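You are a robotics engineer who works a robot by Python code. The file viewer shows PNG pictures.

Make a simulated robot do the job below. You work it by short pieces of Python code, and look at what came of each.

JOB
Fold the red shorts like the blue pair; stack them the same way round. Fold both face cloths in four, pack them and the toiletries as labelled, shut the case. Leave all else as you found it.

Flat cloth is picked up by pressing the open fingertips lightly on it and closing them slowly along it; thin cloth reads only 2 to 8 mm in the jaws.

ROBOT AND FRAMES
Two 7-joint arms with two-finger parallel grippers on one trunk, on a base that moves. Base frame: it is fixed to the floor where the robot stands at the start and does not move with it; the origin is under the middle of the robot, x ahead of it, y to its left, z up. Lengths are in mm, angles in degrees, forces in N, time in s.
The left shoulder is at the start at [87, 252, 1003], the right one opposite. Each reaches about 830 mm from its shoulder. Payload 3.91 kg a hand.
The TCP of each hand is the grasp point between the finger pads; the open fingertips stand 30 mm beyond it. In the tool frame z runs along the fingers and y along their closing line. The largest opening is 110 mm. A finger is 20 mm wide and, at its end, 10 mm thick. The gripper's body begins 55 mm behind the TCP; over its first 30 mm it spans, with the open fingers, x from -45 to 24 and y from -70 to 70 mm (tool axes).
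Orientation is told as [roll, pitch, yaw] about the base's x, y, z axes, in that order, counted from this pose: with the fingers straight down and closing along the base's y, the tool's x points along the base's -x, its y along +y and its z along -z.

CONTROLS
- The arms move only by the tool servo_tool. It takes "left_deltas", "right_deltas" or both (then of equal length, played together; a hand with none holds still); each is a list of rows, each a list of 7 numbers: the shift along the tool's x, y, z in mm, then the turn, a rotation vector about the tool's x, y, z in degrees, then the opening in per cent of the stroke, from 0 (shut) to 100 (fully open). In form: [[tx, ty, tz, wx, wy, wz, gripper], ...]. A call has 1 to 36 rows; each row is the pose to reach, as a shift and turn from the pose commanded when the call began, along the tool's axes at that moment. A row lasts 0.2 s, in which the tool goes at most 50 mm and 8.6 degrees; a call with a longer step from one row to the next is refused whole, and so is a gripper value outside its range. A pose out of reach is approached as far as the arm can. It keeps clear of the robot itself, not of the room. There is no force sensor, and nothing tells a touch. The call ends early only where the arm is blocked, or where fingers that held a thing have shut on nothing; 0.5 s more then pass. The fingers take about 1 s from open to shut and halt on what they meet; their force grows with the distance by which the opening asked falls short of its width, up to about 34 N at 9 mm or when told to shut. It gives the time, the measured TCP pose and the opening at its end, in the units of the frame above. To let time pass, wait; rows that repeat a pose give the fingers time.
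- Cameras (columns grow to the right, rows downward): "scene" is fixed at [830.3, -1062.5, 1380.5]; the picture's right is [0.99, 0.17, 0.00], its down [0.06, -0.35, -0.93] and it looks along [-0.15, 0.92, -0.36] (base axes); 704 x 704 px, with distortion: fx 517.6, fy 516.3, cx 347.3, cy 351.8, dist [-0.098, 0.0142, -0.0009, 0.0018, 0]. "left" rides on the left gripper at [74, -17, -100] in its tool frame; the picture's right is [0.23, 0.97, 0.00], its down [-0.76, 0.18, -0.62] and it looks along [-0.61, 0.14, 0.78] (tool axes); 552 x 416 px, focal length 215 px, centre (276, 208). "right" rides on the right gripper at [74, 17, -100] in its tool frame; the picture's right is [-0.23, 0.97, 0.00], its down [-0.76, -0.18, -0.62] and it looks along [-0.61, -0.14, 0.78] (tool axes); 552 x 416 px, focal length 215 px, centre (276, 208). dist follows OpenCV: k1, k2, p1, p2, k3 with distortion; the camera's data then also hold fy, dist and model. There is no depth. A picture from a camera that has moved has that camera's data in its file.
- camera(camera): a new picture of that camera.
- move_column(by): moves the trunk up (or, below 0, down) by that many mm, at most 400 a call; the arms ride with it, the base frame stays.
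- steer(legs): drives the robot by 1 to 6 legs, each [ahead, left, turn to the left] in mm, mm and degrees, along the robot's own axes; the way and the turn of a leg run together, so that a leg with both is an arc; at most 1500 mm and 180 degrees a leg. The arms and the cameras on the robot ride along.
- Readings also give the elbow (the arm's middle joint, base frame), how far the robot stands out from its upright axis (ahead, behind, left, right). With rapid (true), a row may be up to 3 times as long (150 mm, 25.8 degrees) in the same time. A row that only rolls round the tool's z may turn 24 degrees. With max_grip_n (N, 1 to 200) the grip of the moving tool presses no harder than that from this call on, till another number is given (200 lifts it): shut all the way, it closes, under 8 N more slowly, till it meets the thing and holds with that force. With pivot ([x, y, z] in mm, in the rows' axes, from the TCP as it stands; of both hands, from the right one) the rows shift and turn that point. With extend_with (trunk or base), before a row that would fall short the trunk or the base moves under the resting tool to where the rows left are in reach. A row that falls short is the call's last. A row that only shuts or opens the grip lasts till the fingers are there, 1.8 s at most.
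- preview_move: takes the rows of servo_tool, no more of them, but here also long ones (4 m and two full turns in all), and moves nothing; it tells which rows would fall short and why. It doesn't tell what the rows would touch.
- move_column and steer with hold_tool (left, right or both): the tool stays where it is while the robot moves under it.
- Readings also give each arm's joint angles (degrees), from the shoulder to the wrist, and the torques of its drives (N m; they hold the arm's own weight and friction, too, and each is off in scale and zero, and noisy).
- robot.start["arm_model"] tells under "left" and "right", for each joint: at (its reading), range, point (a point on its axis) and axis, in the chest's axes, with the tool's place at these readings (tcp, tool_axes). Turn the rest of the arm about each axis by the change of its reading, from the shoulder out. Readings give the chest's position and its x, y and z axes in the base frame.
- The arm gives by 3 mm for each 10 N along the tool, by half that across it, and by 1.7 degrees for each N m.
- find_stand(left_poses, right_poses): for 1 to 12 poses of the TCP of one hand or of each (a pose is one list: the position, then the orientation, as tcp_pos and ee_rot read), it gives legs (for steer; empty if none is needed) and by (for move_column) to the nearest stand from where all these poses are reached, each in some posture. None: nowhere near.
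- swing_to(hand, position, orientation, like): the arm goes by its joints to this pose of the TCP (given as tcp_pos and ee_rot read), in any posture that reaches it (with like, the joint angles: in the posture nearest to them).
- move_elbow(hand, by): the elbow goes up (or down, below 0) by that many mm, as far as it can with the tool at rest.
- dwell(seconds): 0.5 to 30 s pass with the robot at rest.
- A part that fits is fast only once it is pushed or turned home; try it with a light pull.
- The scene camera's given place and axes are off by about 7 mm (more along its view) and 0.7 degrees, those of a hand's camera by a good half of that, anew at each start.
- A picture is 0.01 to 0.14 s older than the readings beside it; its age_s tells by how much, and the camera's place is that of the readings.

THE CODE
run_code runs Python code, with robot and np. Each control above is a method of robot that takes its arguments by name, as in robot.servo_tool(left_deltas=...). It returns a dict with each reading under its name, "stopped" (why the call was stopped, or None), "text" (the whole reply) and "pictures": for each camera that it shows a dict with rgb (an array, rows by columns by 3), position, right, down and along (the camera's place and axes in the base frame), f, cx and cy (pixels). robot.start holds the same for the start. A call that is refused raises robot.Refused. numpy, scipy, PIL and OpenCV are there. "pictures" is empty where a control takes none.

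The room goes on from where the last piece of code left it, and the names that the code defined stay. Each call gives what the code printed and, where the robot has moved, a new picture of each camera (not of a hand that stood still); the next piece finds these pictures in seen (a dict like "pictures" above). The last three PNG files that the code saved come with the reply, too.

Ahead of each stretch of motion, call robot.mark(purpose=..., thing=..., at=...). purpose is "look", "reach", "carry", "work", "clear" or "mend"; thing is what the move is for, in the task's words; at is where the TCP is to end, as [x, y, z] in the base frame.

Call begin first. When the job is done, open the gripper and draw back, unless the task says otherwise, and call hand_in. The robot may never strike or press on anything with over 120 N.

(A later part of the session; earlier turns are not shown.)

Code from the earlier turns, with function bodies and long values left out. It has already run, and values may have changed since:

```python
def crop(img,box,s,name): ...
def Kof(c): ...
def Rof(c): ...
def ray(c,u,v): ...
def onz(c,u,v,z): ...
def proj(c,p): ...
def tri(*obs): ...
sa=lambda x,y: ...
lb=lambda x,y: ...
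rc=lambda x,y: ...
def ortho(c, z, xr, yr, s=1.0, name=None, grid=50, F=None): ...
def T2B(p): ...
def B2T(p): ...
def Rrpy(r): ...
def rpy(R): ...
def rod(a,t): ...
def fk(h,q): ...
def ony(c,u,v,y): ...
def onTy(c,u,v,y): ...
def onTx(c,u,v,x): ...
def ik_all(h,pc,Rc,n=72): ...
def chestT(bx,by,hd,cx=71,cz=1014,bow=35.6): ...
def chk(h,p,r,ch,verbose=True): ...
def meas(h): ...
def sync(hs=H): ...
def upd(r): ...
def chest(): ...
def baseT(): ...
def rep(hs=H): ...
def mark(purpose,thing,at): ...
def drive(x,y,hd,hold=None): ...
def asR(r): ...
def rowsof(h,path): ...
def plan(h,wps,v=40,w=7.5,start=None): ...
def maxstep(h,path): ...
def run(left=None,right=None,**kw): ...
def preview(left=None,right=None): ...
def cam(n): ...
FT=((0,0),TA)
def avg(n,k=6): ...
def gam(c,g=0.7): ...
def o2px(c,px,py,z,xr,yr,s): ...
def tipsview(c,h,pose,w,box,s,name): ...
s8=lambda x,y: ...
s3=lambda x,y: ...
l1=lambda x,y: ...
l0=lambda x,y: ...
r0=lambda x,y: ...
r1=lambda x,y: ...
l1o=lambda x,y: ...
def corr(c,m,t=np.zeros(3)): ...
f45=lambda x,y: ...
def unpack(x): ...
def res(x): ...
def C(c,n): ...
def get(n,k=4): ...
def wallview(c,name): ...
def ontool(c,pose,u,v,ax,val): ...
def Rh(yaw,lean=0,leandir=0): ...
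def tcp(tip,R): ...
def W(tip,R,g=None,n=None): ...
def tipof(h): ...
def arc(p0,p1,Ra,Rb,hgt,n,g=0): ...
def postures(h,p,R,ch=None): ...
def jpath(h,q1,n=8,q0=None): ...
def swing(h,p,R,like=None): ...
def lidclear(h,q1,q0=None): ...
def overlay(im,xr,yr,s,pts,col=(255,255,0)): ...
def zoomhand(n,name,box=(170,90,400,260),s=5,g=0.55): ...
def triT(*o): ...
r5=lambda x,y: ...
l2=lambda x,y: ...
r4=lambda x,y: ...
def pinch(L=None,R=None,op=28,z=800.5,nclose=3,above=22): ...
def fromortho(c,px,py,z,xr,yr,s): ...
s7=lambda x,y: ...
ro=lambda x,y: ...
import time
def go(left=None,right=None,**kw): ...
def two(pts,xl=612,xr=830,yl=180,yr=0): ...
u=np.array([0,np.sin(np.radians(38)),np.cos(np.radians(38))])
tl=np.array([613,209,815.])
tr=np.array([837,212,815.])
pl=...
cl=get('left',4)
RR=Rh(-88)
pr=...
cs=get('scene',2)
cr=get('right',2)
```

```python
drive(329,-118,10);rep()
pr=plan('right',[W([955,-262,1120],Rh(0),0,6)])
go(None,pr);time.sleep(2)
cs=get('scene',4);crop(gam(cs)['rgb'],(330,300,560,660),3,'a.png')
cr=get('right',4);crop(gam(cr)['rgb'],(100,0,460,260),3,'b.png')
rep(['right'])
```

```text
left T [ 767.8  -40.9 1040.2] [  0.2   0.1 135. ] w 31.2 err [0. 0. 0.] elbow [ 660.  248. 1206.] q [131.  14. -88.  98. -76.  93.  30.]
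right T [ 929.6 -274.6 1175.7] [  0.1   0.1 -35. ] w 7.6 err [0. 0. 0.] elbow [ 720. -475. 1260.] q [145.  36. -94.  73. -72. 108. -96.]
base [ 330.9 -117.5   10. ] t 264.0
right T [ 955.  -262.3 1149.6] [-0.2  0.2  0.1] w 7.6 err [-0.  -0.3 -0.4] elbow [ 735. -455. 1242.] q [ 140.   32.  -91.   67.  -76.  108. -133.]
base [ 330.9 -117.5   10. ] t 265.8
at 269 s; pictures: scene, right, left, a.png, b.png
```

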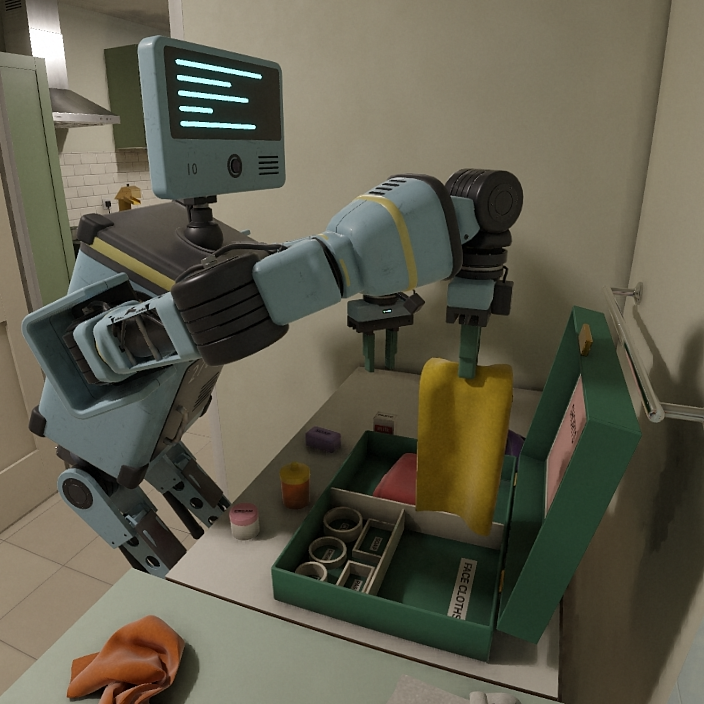

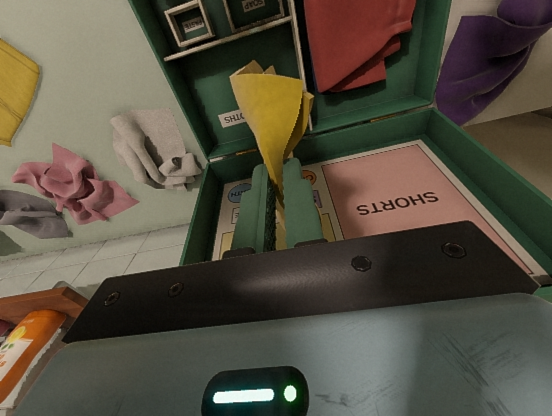

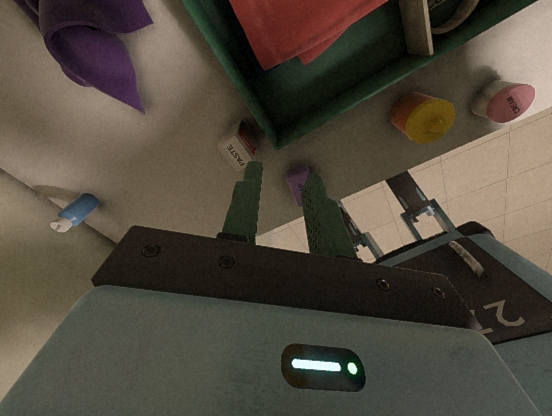

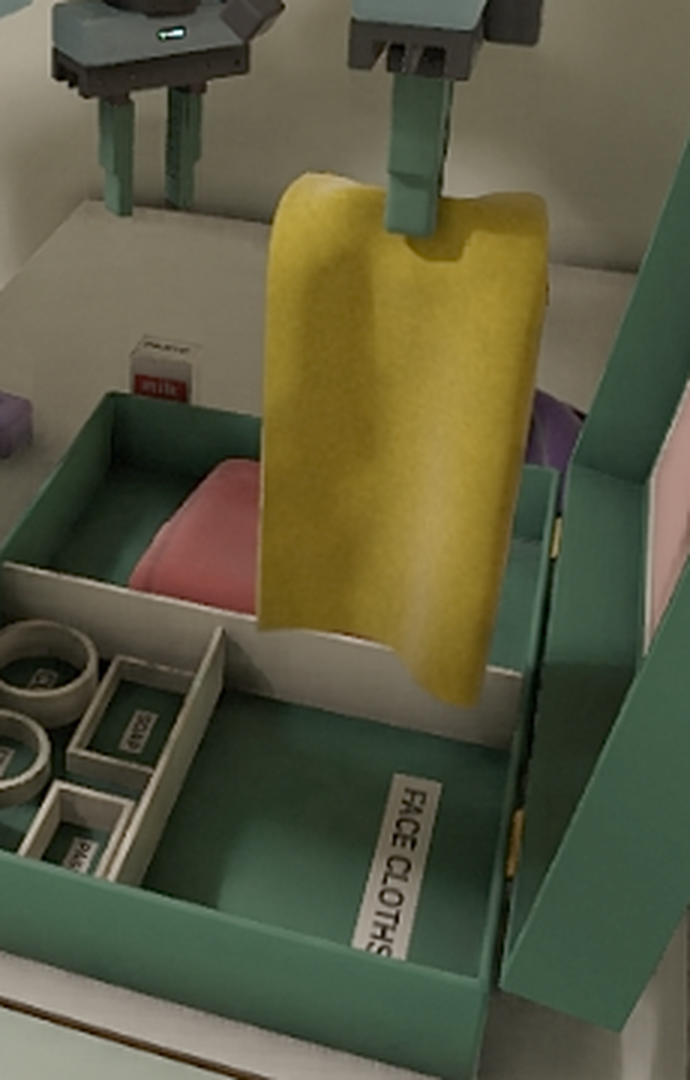

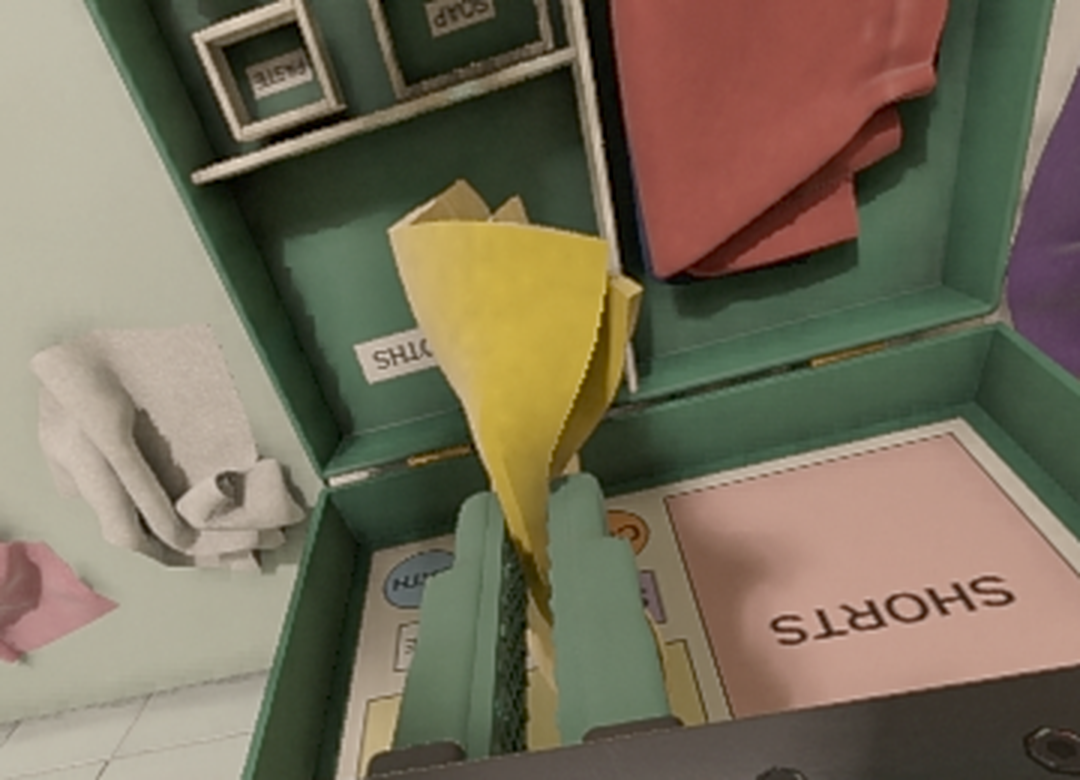

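```python
print(triT((cs,330+258/3,300+630/3),(cr,100+460/3,180/3)),triT((cs,330+258/3,300+630/3),(cr,100+517/3,196/3)))
for y in(-250,-270,-290): print(y,onTy(cs,330+258/3,300+630/3,y),onTy(cs,330+478/3,300+705/3,y),onTy(cs,330+268/3,300+260/3,y),onTy(cs,330+548/3,300+230/3,y))
ortho(gam(cr),855,(820,1060),(-450,-180),3.5,'a.png',F=FT,grid=25)
```

```text
(array([ 900., -283.,  898.]), [0.5, 0.5]) (array([ 905., -262.,  883.]), [8.2, 8.2])
-250 [ 894.3 -250.   871.3] [1007.5 -250.   853.6] [ 889.3 -250.  1081.1] [1011.2 -250.  1114. ]
-270 [ 898.3 -270.   887.3] [1008.  -270.   870.1] [ 893.5 -270.  1090.6] [1011.6 -270.  1122.5]
-290 [ 902.3 -290.   903.3] [1008.5 -290.   886.7] [ 897.7 -290.  1100. ] [1012.  -290.  1130.9]
at 269 s; pictures: a.png
```

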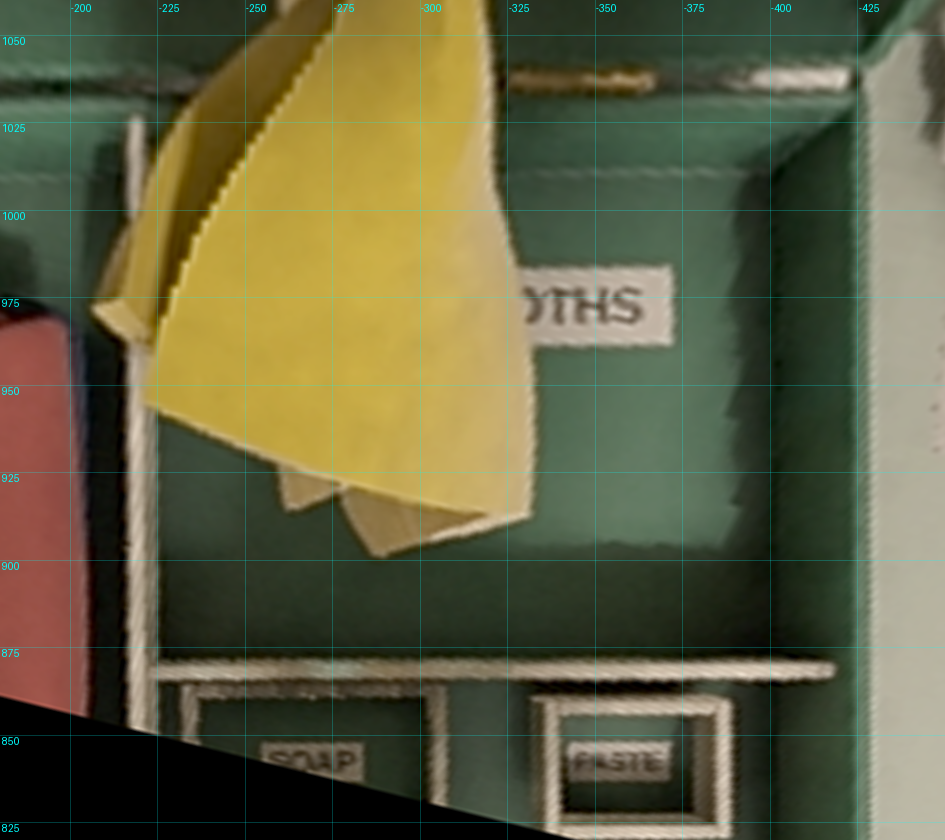

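```python
mark('work','yellow face cloth',[950,-366,915])
pr=plan('right',[W([950,y,z],Rh(0),0,n) for y,z,n in[(-243,1070,2),(-252,1035,2),(-295,1010,3),(-333,964,3),(-366,915,4)]])
go(None,pr);time.sleep(1)
cs=get('scene',4);crop(gam(cs)['rgb'],(370,430,560,660),4.5,'a.png')
cr=get('right',4);crop(gam(cr)['rgb'],(100,0,500,260),2.7,'b.png')
ortho(gam(cr),812,(850,1050),(-450,-200),4,'c.png',F=FT,grid=25)
rep(['right'])
```

```text
right T [ 949.9 -366.4  944.9] [-0.1  0.2  0.1] w 7.6 err [-0.1 -0.4 -0.1] elbow [ 705. -554. 1149.] q [ 124.   52.  -98.   85.  -86.   87. -137.]
base [ 330.9 -117.5   10. ] t 272.1
at 272 s; pictures: scene, right, a.png, b.png, c.png
```

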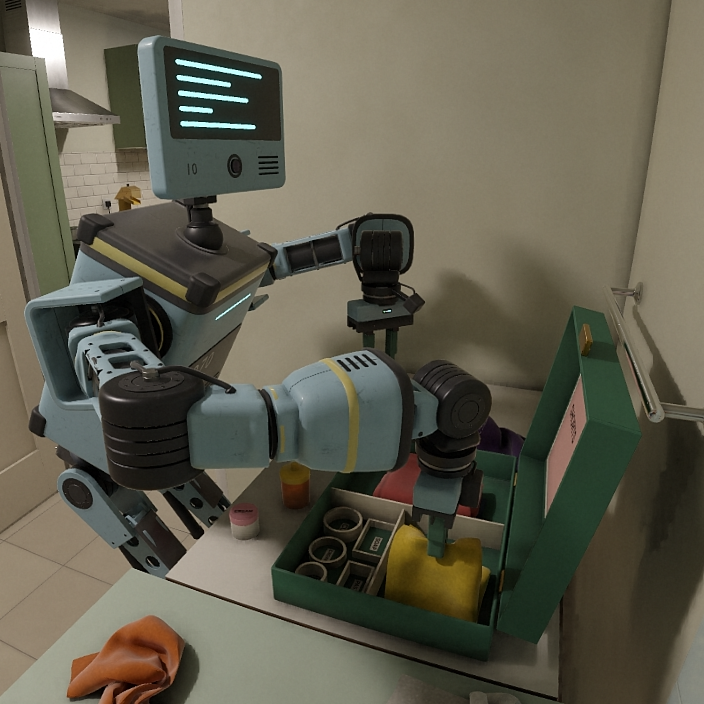

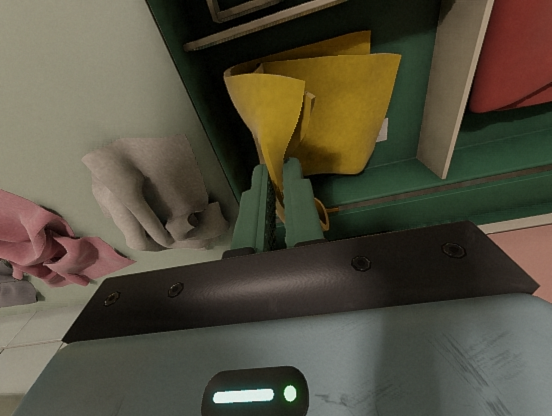

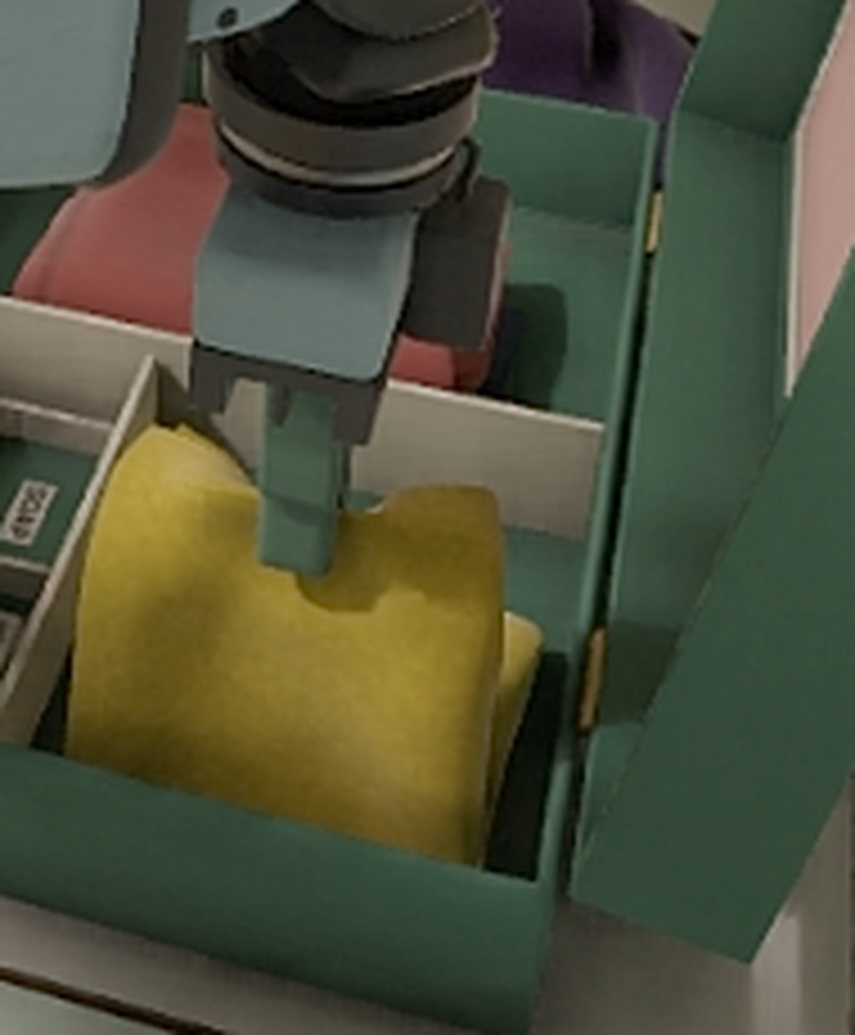

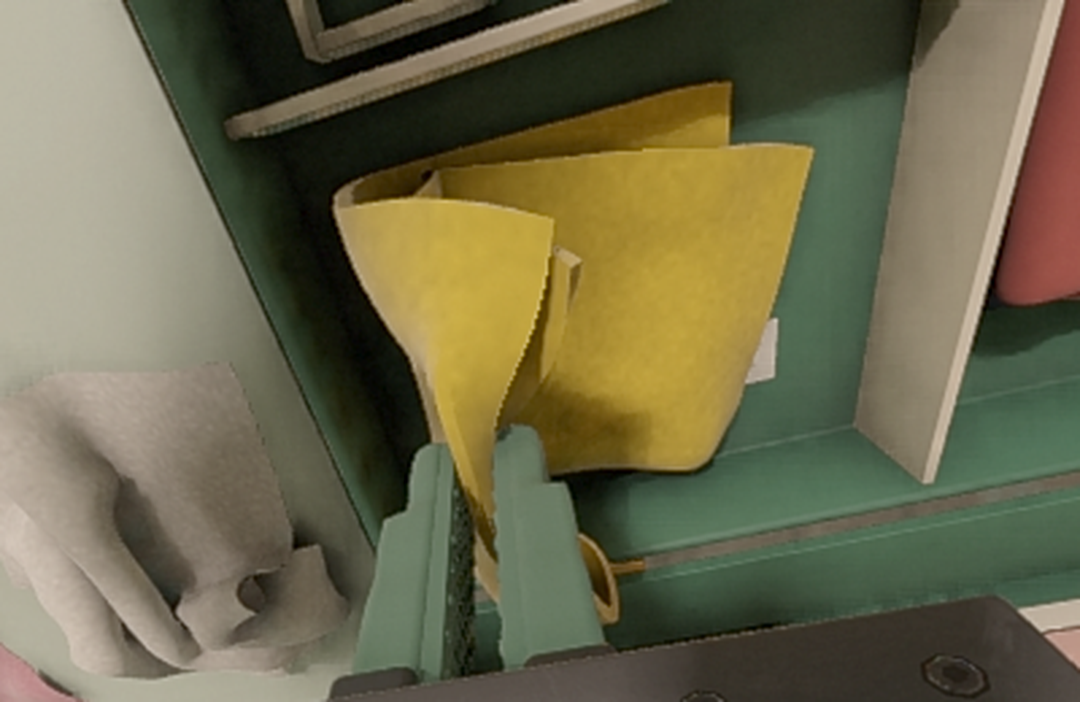

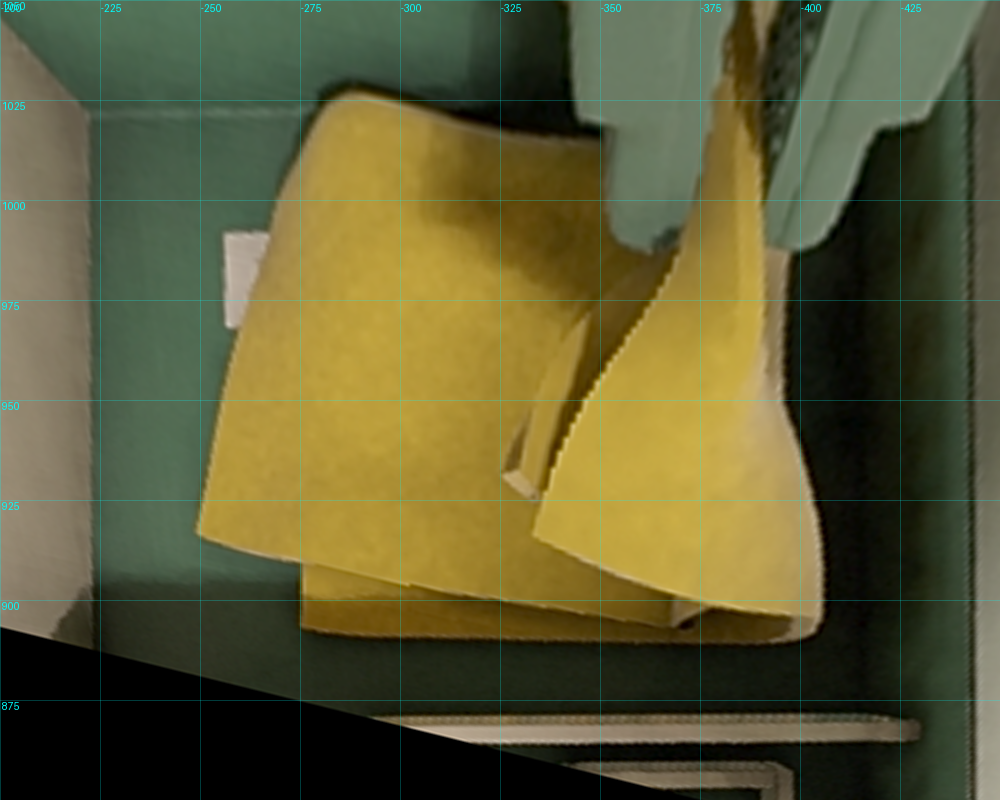

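```python
mark('mend','yellow face cloth',[950,-335,1003])
pr=plan('right',[W([950,y,z],Rh(0),0,n) for y,z,n in[(-356,965,2),(-335,1003,3)]])
go(None,pr);time.sleep(1)
cs=get('scene',4);crop(gam(cs)['rgb'],(370,430,560,660),4.5,'a.png')
cr=get('right',4);crop(gam(cr)['rgb'],(150,20,450,260),3.5,'b.png')
ortho(gam(cr),812,(850,1050),(-450,-200),4,'c.png',F=FT,grid=25)
```

```text
at 274 s; pictures: scene, right, a.png, b.png, c.png
```

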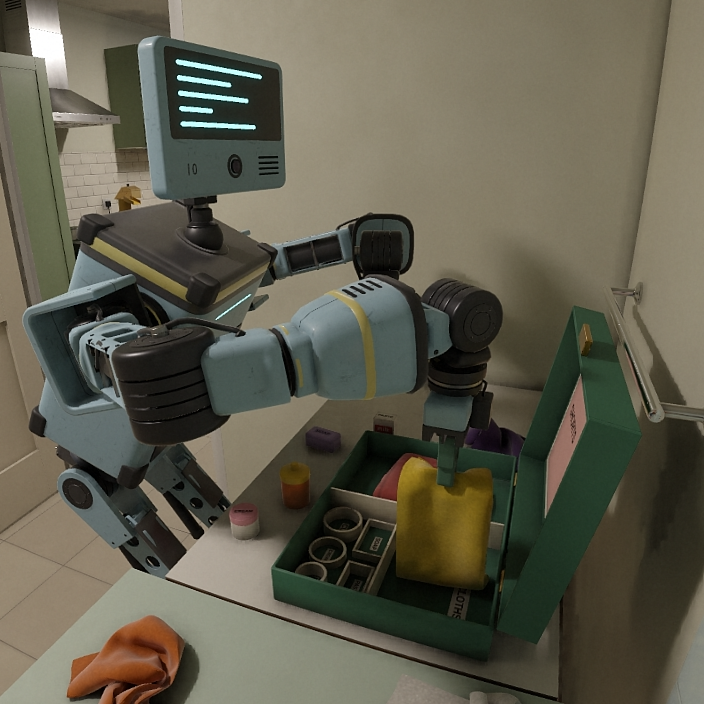

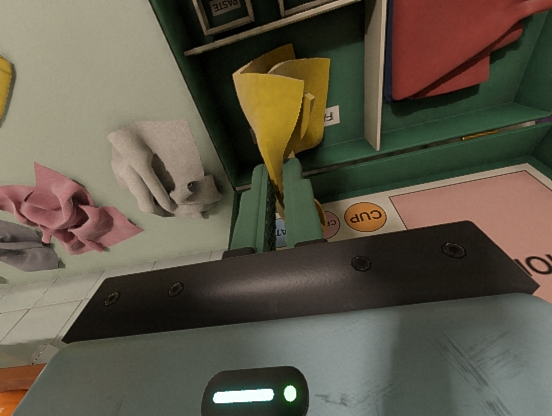

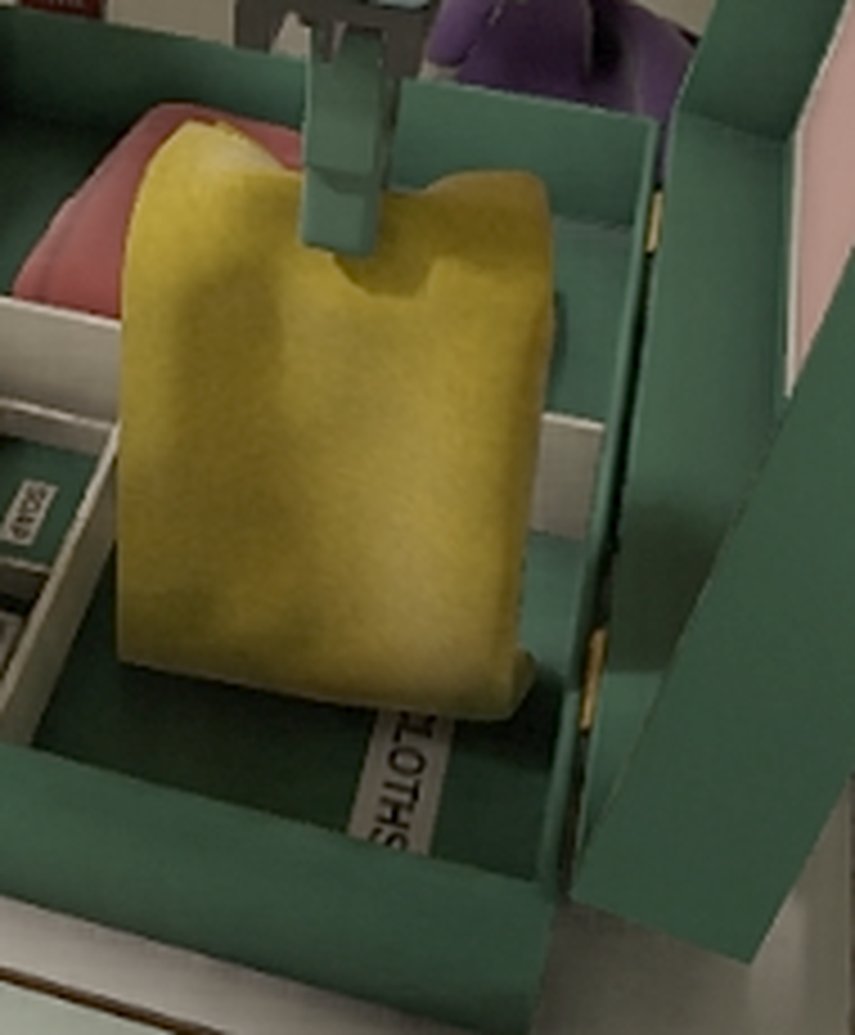

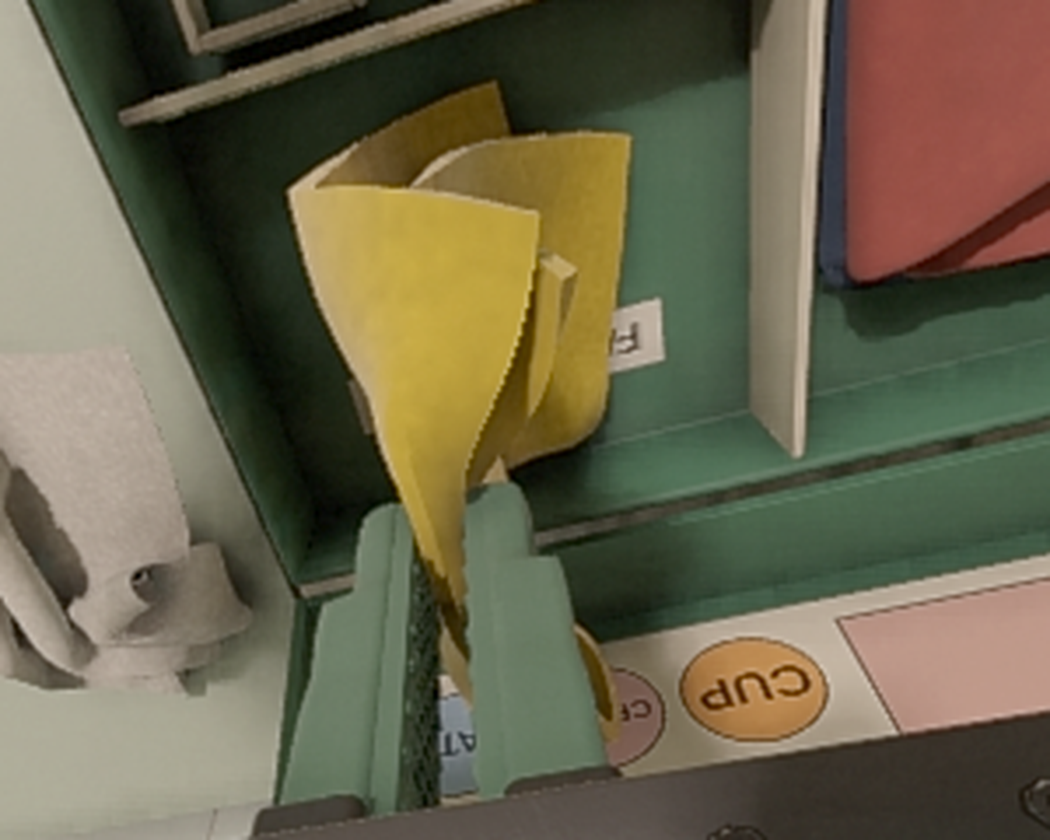

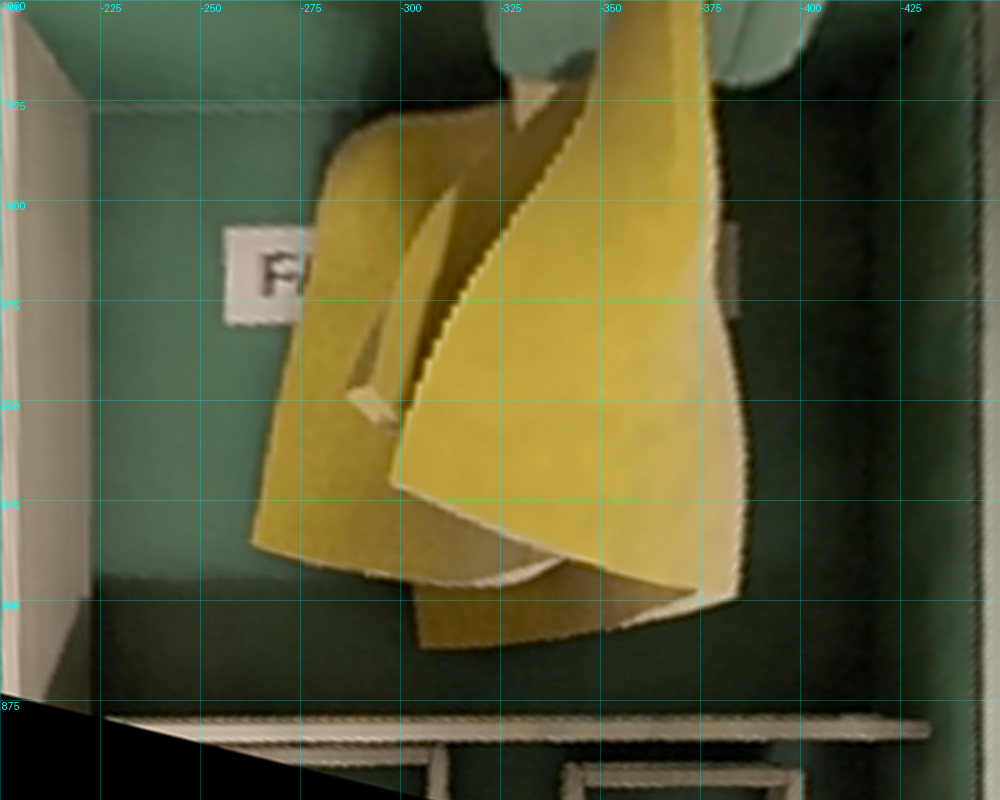

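```python
mark('mend','yellow face cloth',[948,-445,895])
pr=plan('right',[W([948,y,z],Rh(0,l,-90),0,n) for y,z,l,n in[(-320,1048,0,2),(-236,1055,0,5),(-234,1050,0,3),(-240,1028,0,2),(-290,1005,3,3),(-345,965,14,3),(-400,925,28,3),(-445,895,40,4)]])
go(None,pr);time.sleep(1)
cs=get('scene',4);crop(gam(cs)['rgb'],(370,470,560,704),4.5,'a.png')
cr=get('right',4);crop(gam(cr)['rgb'],(150,0,500,260),3,'b.png')
ortho(gam(cr),812,(850,1050),(-450,-200),4,'c.png',F=FT,grid=25);rep(['right'])
```

```text
right T [ 947.2 -464.9  918.4] [40.   0.  -0.1] w 6.8 err [-0.8 -0.6  0.4] elbow [ 640. -615. 1074.] q [  94.   66.  -66.   68.  -60.   82. -172.]
base [ 330.9 -117.6   10. ] t 279.9
at 280 s; pictures: scene, right, a.png, b.png, c.png
```

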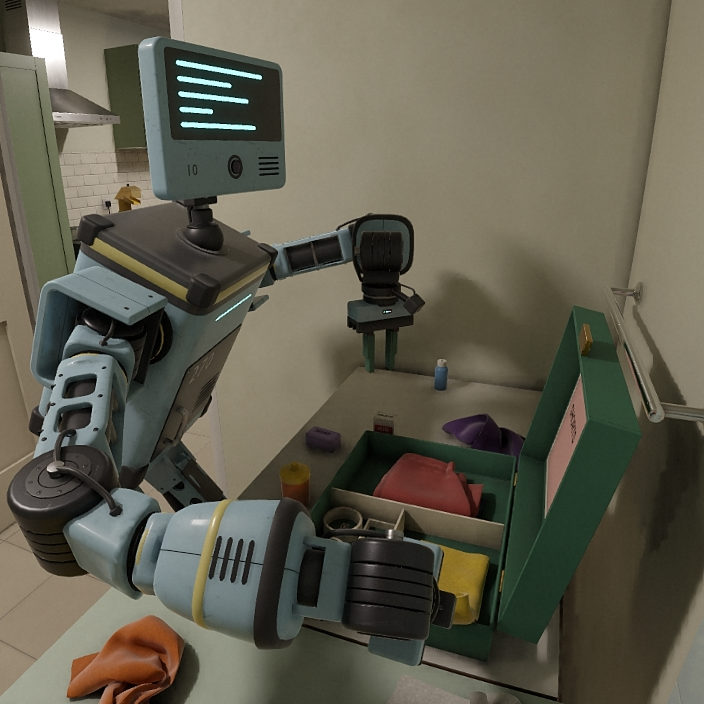

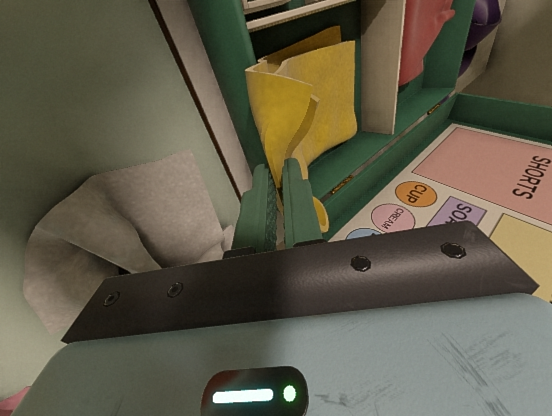

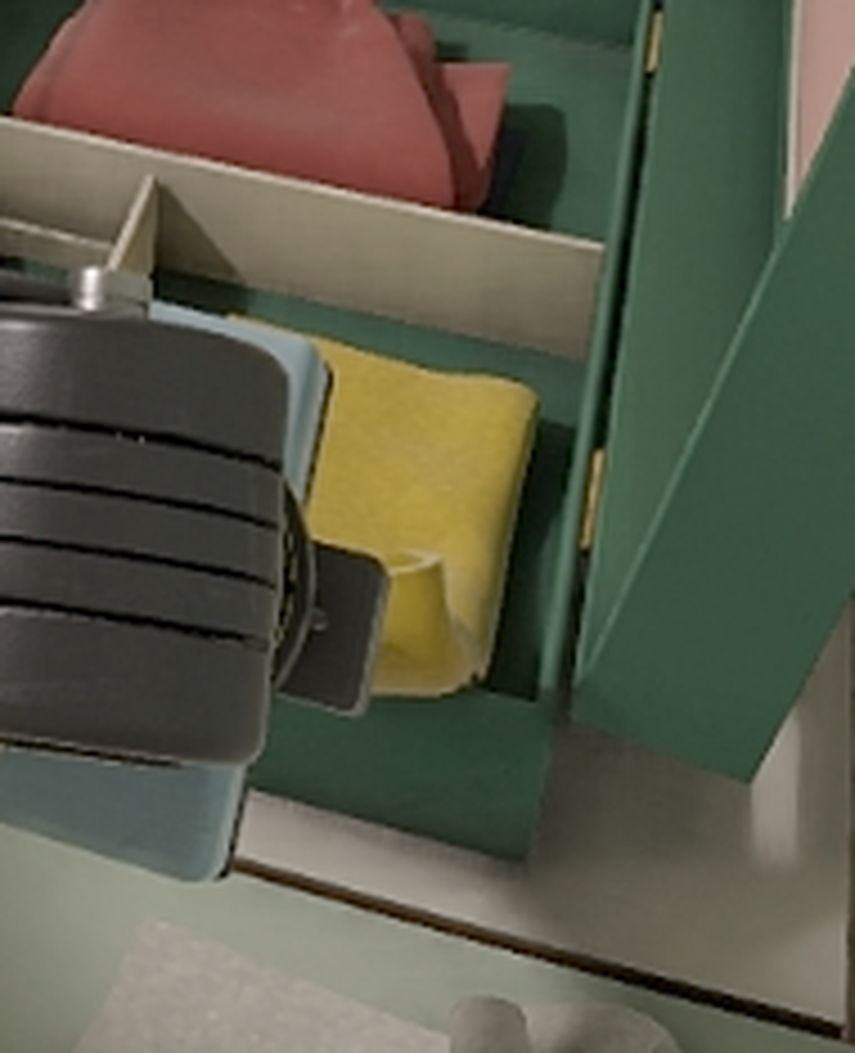

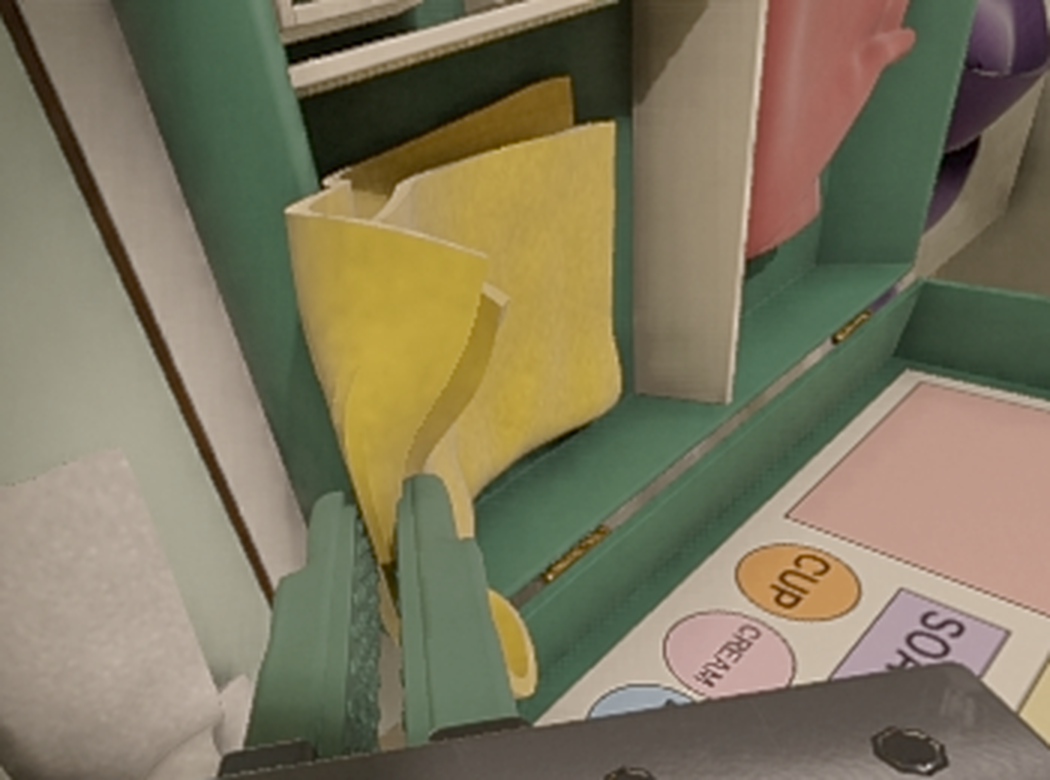

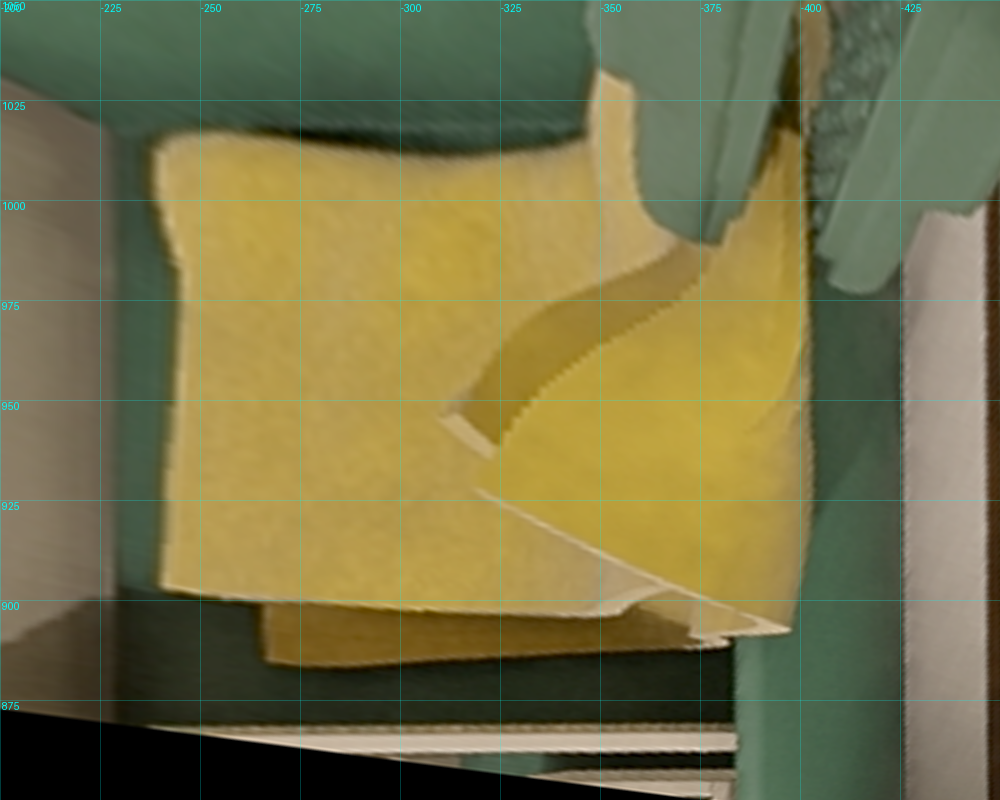

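```python
pr=plan('right',[W([948,-478,885],Rh(-2,40,-90),0,4)])
go(None,pr);time.sleep(.5)
cr=get('right',4);crop(gam(cr)['rgb'],(150,0,500,260),3,'b.png')
ortho(gam(cr),812,(850,1050),(-450,-200),4,'c.png',F=FT,grid=25);rep(['right'])
cs=get('scene',4);crop(gam(cs)['rgb'],(370,470,560,704),4.5,'a.png')
```

```text
right T [ 947.3 -497.5  908.1] [39.8  1.1 -1.6] w 6.8 err [-0.7 -0.2  0.1] elbow [ 639. -602. 1032.] q [  78.   60.  -37.   62.  -75.   93. -172.]
base [ 330.9 -117.5   10. ] t 281.2
at 281 s; pictures: scene, right, b.png, c.png, a.png
```

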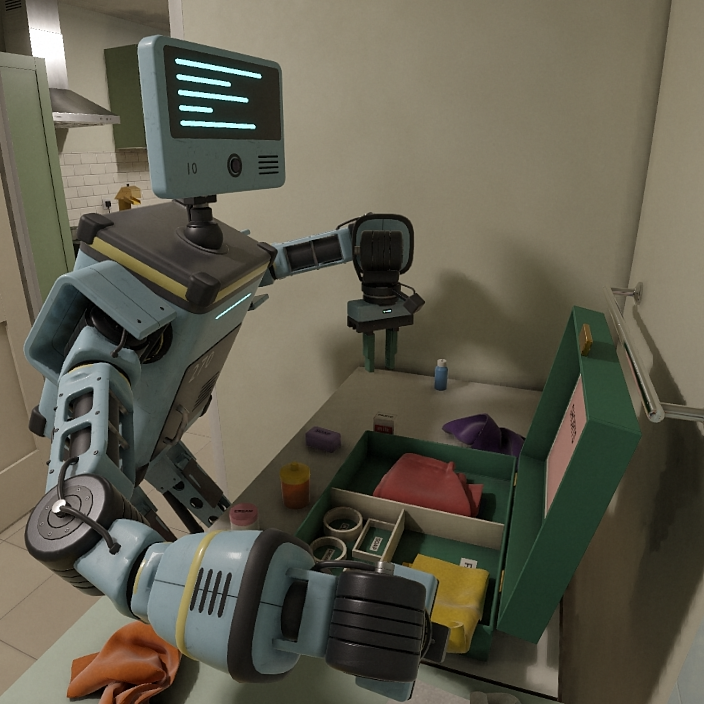

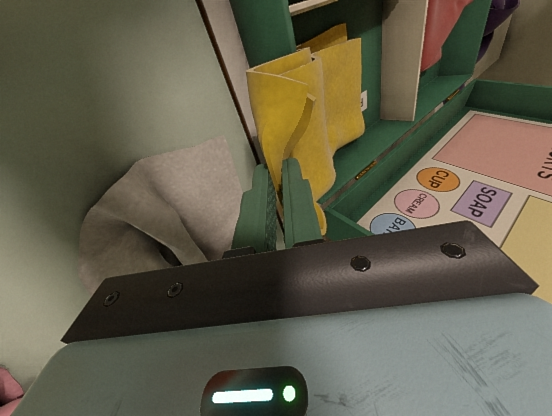

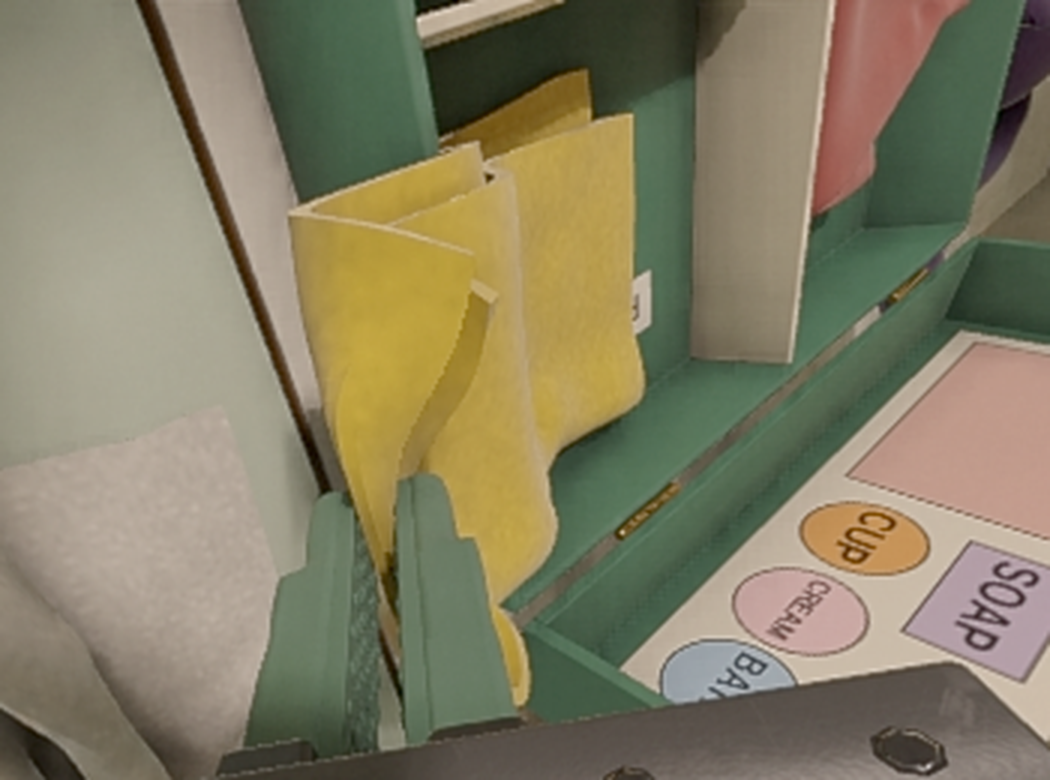

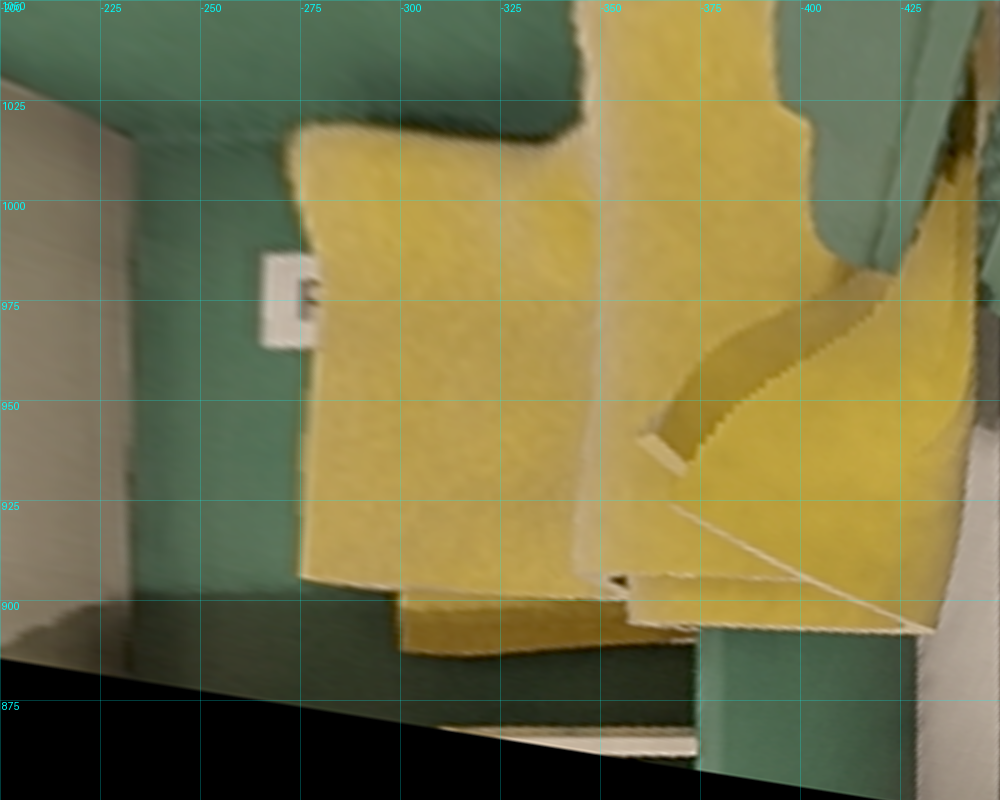

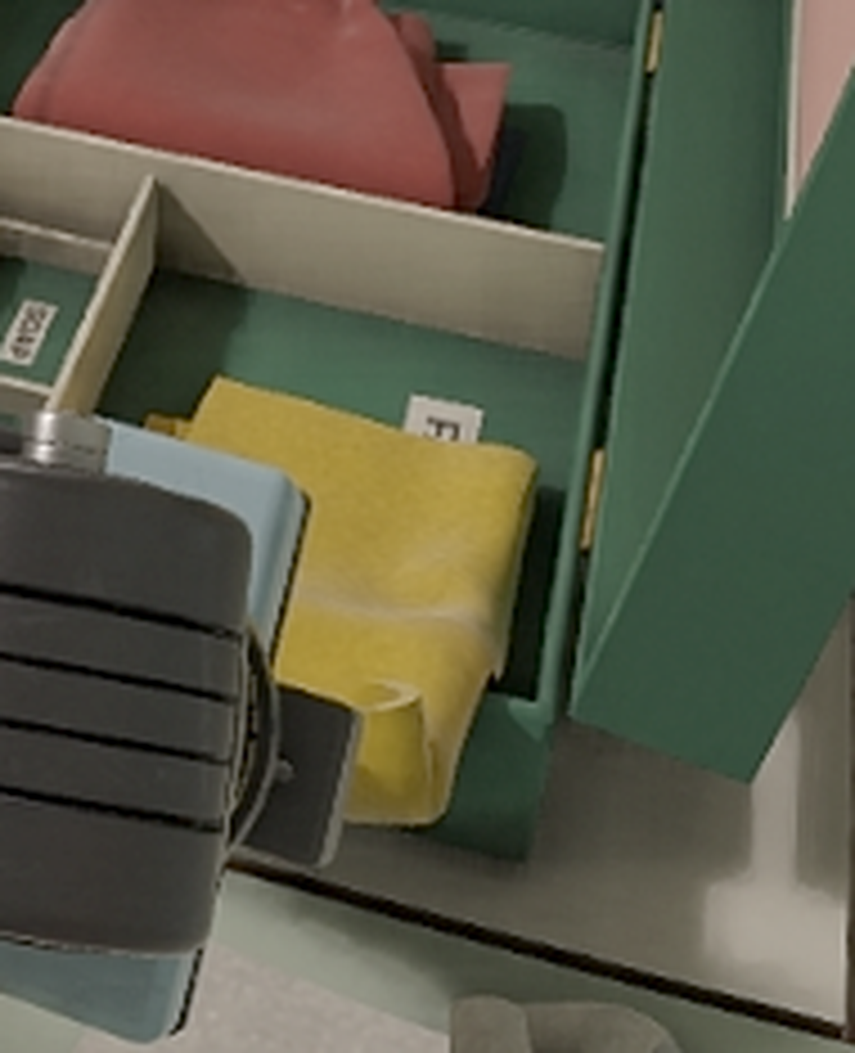

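```python
a=triT((cs,370+217/4.5,470+378/4.5),(cr,150+632/3,114/3));b=triT((cs,370+147/4.5,470+417/4.5),(cr,150+587/3,70/3));c=triT((cs,370+530/4.5,470+455/4.5),(cr,150+640/3,380/3));print(a,b,c)
for z in(808,812,816,820):print(z,B2T(onz(cs,370+217/4.5,470+378/4.5,z)),B2T(onz(cs,370+147/4.5,470+417/4.5,z)),B2T(onz(cr,150+632/3,114/3,z)),B2T(onz(cr,150+587/3,70/3,z)))
```

```text
(array([ 907., -278.,  813.]), [1.5, 1.5]) (array([ 889., -304.,  813.]), [1.8, 1.8]) (array([1012., -273.,  808.]), [2.7, 2.7])
808 [ 906.8 -274.6  808. ] [ 888.9 -300.6  808. ] [ 907.  -268.6  808. ] [ 888.4 -294.2  808. ]
812 [ 907.7 -278.9  812. ] [ 889.9 -304.7  812. ] [ 906.3 -274.5  812. ] [ 888.1 -299.6  812. ]
816 [ 908.5 -283.2  816. ] [ 890.8 -308.8  816. ] [ 905.7 -280.5  816. ] [ 887.9 -305.   816. ]
820 [ 909.3 -287.5  820. ] [ 891.7 -312.9  820. ] [ 905.  -286.4  820. ] [ 887.6 -310.4  820. ]
at 281 s; pictures: none, as the robot has not moved
```

```python
mark('mend','yellow face cloth',[888,-322,807])
RL=Rh(180,4,0)
pl=plan('left',[W([850,-230,980],Rh(165),0,6),W([888,-322,900],RL,0,4),W([888,-322,845],RL,0,3)])
go(pl);rep(['left'])
cl=get('left',4);crop(gam(cl)['rgb'],(130,40,430,260),3.5,'b.png')
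ortho(gam(cl),811,(840,960),(-400,-240),6,'c.png',F=FT,grid=10)
```

```text
Traceback (most recent call last):
  File "code103", line 4, in <module>
    go(pl);rep(['left'])
    ~~^^^^
  File "code84", line 7, in go
    if 'every row is in reach' not in t or any(m[0]>50 for m in ms.values()): raise RuntimeError(str(ms)+t)
                                                                              ^^^^^^^^^^^^^^^^^^^^^^^^^^^^^
RuntimeError: {'left': array([39.,  5.])}left hand would fall short: row 5, 6, 7, 8, 9, 10, 11, 12, 13 (row 5: the arm would meet the robot's body; short by 33.0 mm and 5.0 degrees; no clear posture reaches the last pose from here; it does with the base 0.0 mm ahead and -200.0 to the left; with extend_with the robot looks for a place from which the rows are in reach)
at 281 s; pictures: scene
```

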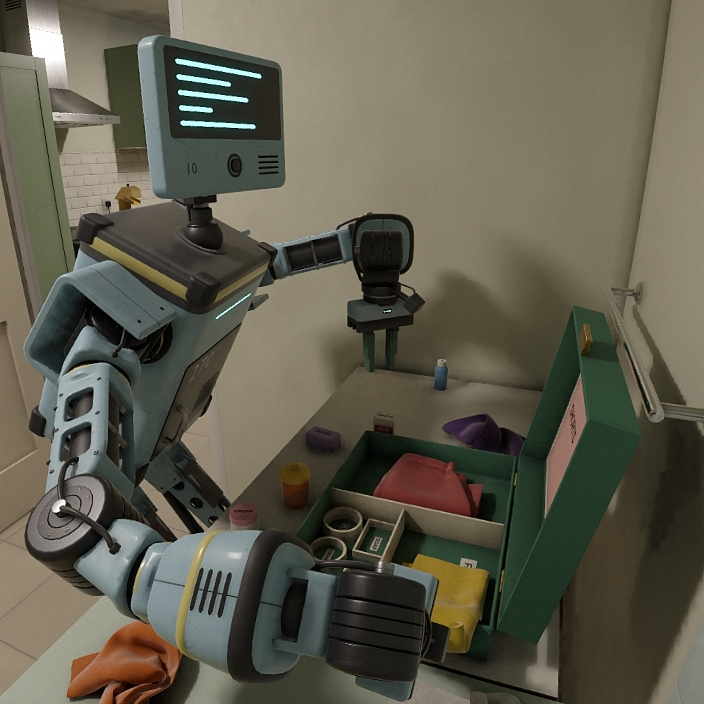

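```python
def pv(left=None,right=None):
    D={h:list(p) for h,p in(('left',left),('right',right)) if p};n=max(len(p) for p in D.values())
    for h in D: D[h]+=[D[h][-1]]*(n-len(D[h]))
    ix=np.unique(np.linspace(0,n-1,min(n,36)).round().astype(int))
    return robot.preview_move(**{h+'_deltas':rowsof(h,[D[h][i] for i in ix]) for h in D})['text']
for lean,ld in[(25,90),(35,90),(45,90),(45,80),(50,90)]:
    RL=Rh(180,lean,ld)
    pl=plan('left',[W([850,-200,960],Rh(165,lean*.7,ld),0,6),W([888,-322,880],RL,0,4),W([888,-322,808],RL,0,3)])
    print(lean,ld,pv(pl)[:260])
```

```text
25 90 left hand would fall short: row 8, 9, 10, 11, 12, 13 (row 8: the arm would meet the robot's body; short by 41.0 mm and 4.0 degrees; no clear posture reaches the last pose from here; it does with the base 71.0 mm ahead and -71.0 to the left; it does with the to
35 90 left hand would fall short: row 8, 9, 10, 11, 12, 13 (row 8: the arm would meet the robot's body; short by 4.0 mm and 0.0 degrees; no clear posture reaches the last pose from here; it does with the base 100.0 mm ahead and 0.0 to the left; it does with the tool
45 90 left hand would fall short: row 9, 10, 11, 12, 13 (row 9: the arm would meet the robot's body; short by 9.0 mm and 1.0 degrees; no clear posture reaches the last pose from here; it does with the base 100.0 mm ahead and 0.0 to the left; it does with the tool tu
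45 80 left hand would fall short: row 9, 10, 11, 12, 13 (row 9: the arm would meet the robot's body; short by 41.0 mm and 5.0 degrees; no clear posture reaches the last pose from here; it does with the base 100.0 mm ahead and 0.0 to the left; it does with the tool t
50 90 left hand would fall short: row 10, 11, 12, 13 (row 10: the arm would meet the robot's body; short by 12.0 mm and 2.0 degrees; the last pose is in reach with the trunk moved by -150.0 mm; with extend_with the robot looks for a place from which the rows are in
at 281 s; pictures: scene
```

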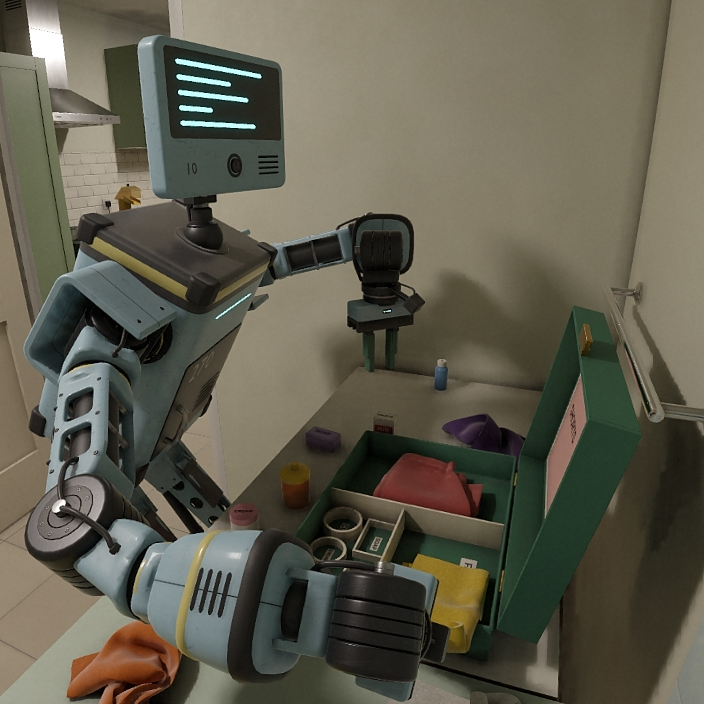

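```python
mark('mend','yellow face cloth',[948,-195,1043])
pr=plan('right',[W([948,y,z],Rh(yw,l,-90),0,n) for y,z,l,yw,n in[(-430,950,24,-2,3),(-350,1030,4,0,4),(-280,1050,0,0,3),(-195,1043,0,0,5)]])
go(None,pr);time.sleep(1.5)
cr=get('right',4);crop(gam(cr)['rgb'],(170,0,400,200),4.5,'b.png')
ortho(gam(cr),818,(850,1050),(-350,-150),4,'c.png',F=FT,grid=25);rep(['right'])
cs=get('scene',4);crop(gam(cs)['rgb'],(370,400,560,620),4.5,'a.png')
```

```text
right T [ 947.5 -194.9 1073.6] [0.1 0.  0. ] w 6.4 err [-0.5  0.1  0.6] elbow [ 758. -429. 1192.] q [ 128.   28.  -84.   73.  -84.  103. -124.]
base [ 330.9 -117.5   10. ] t 284.7
at 286 s; pictures: scene, right, b.png, c.png, a.png
```

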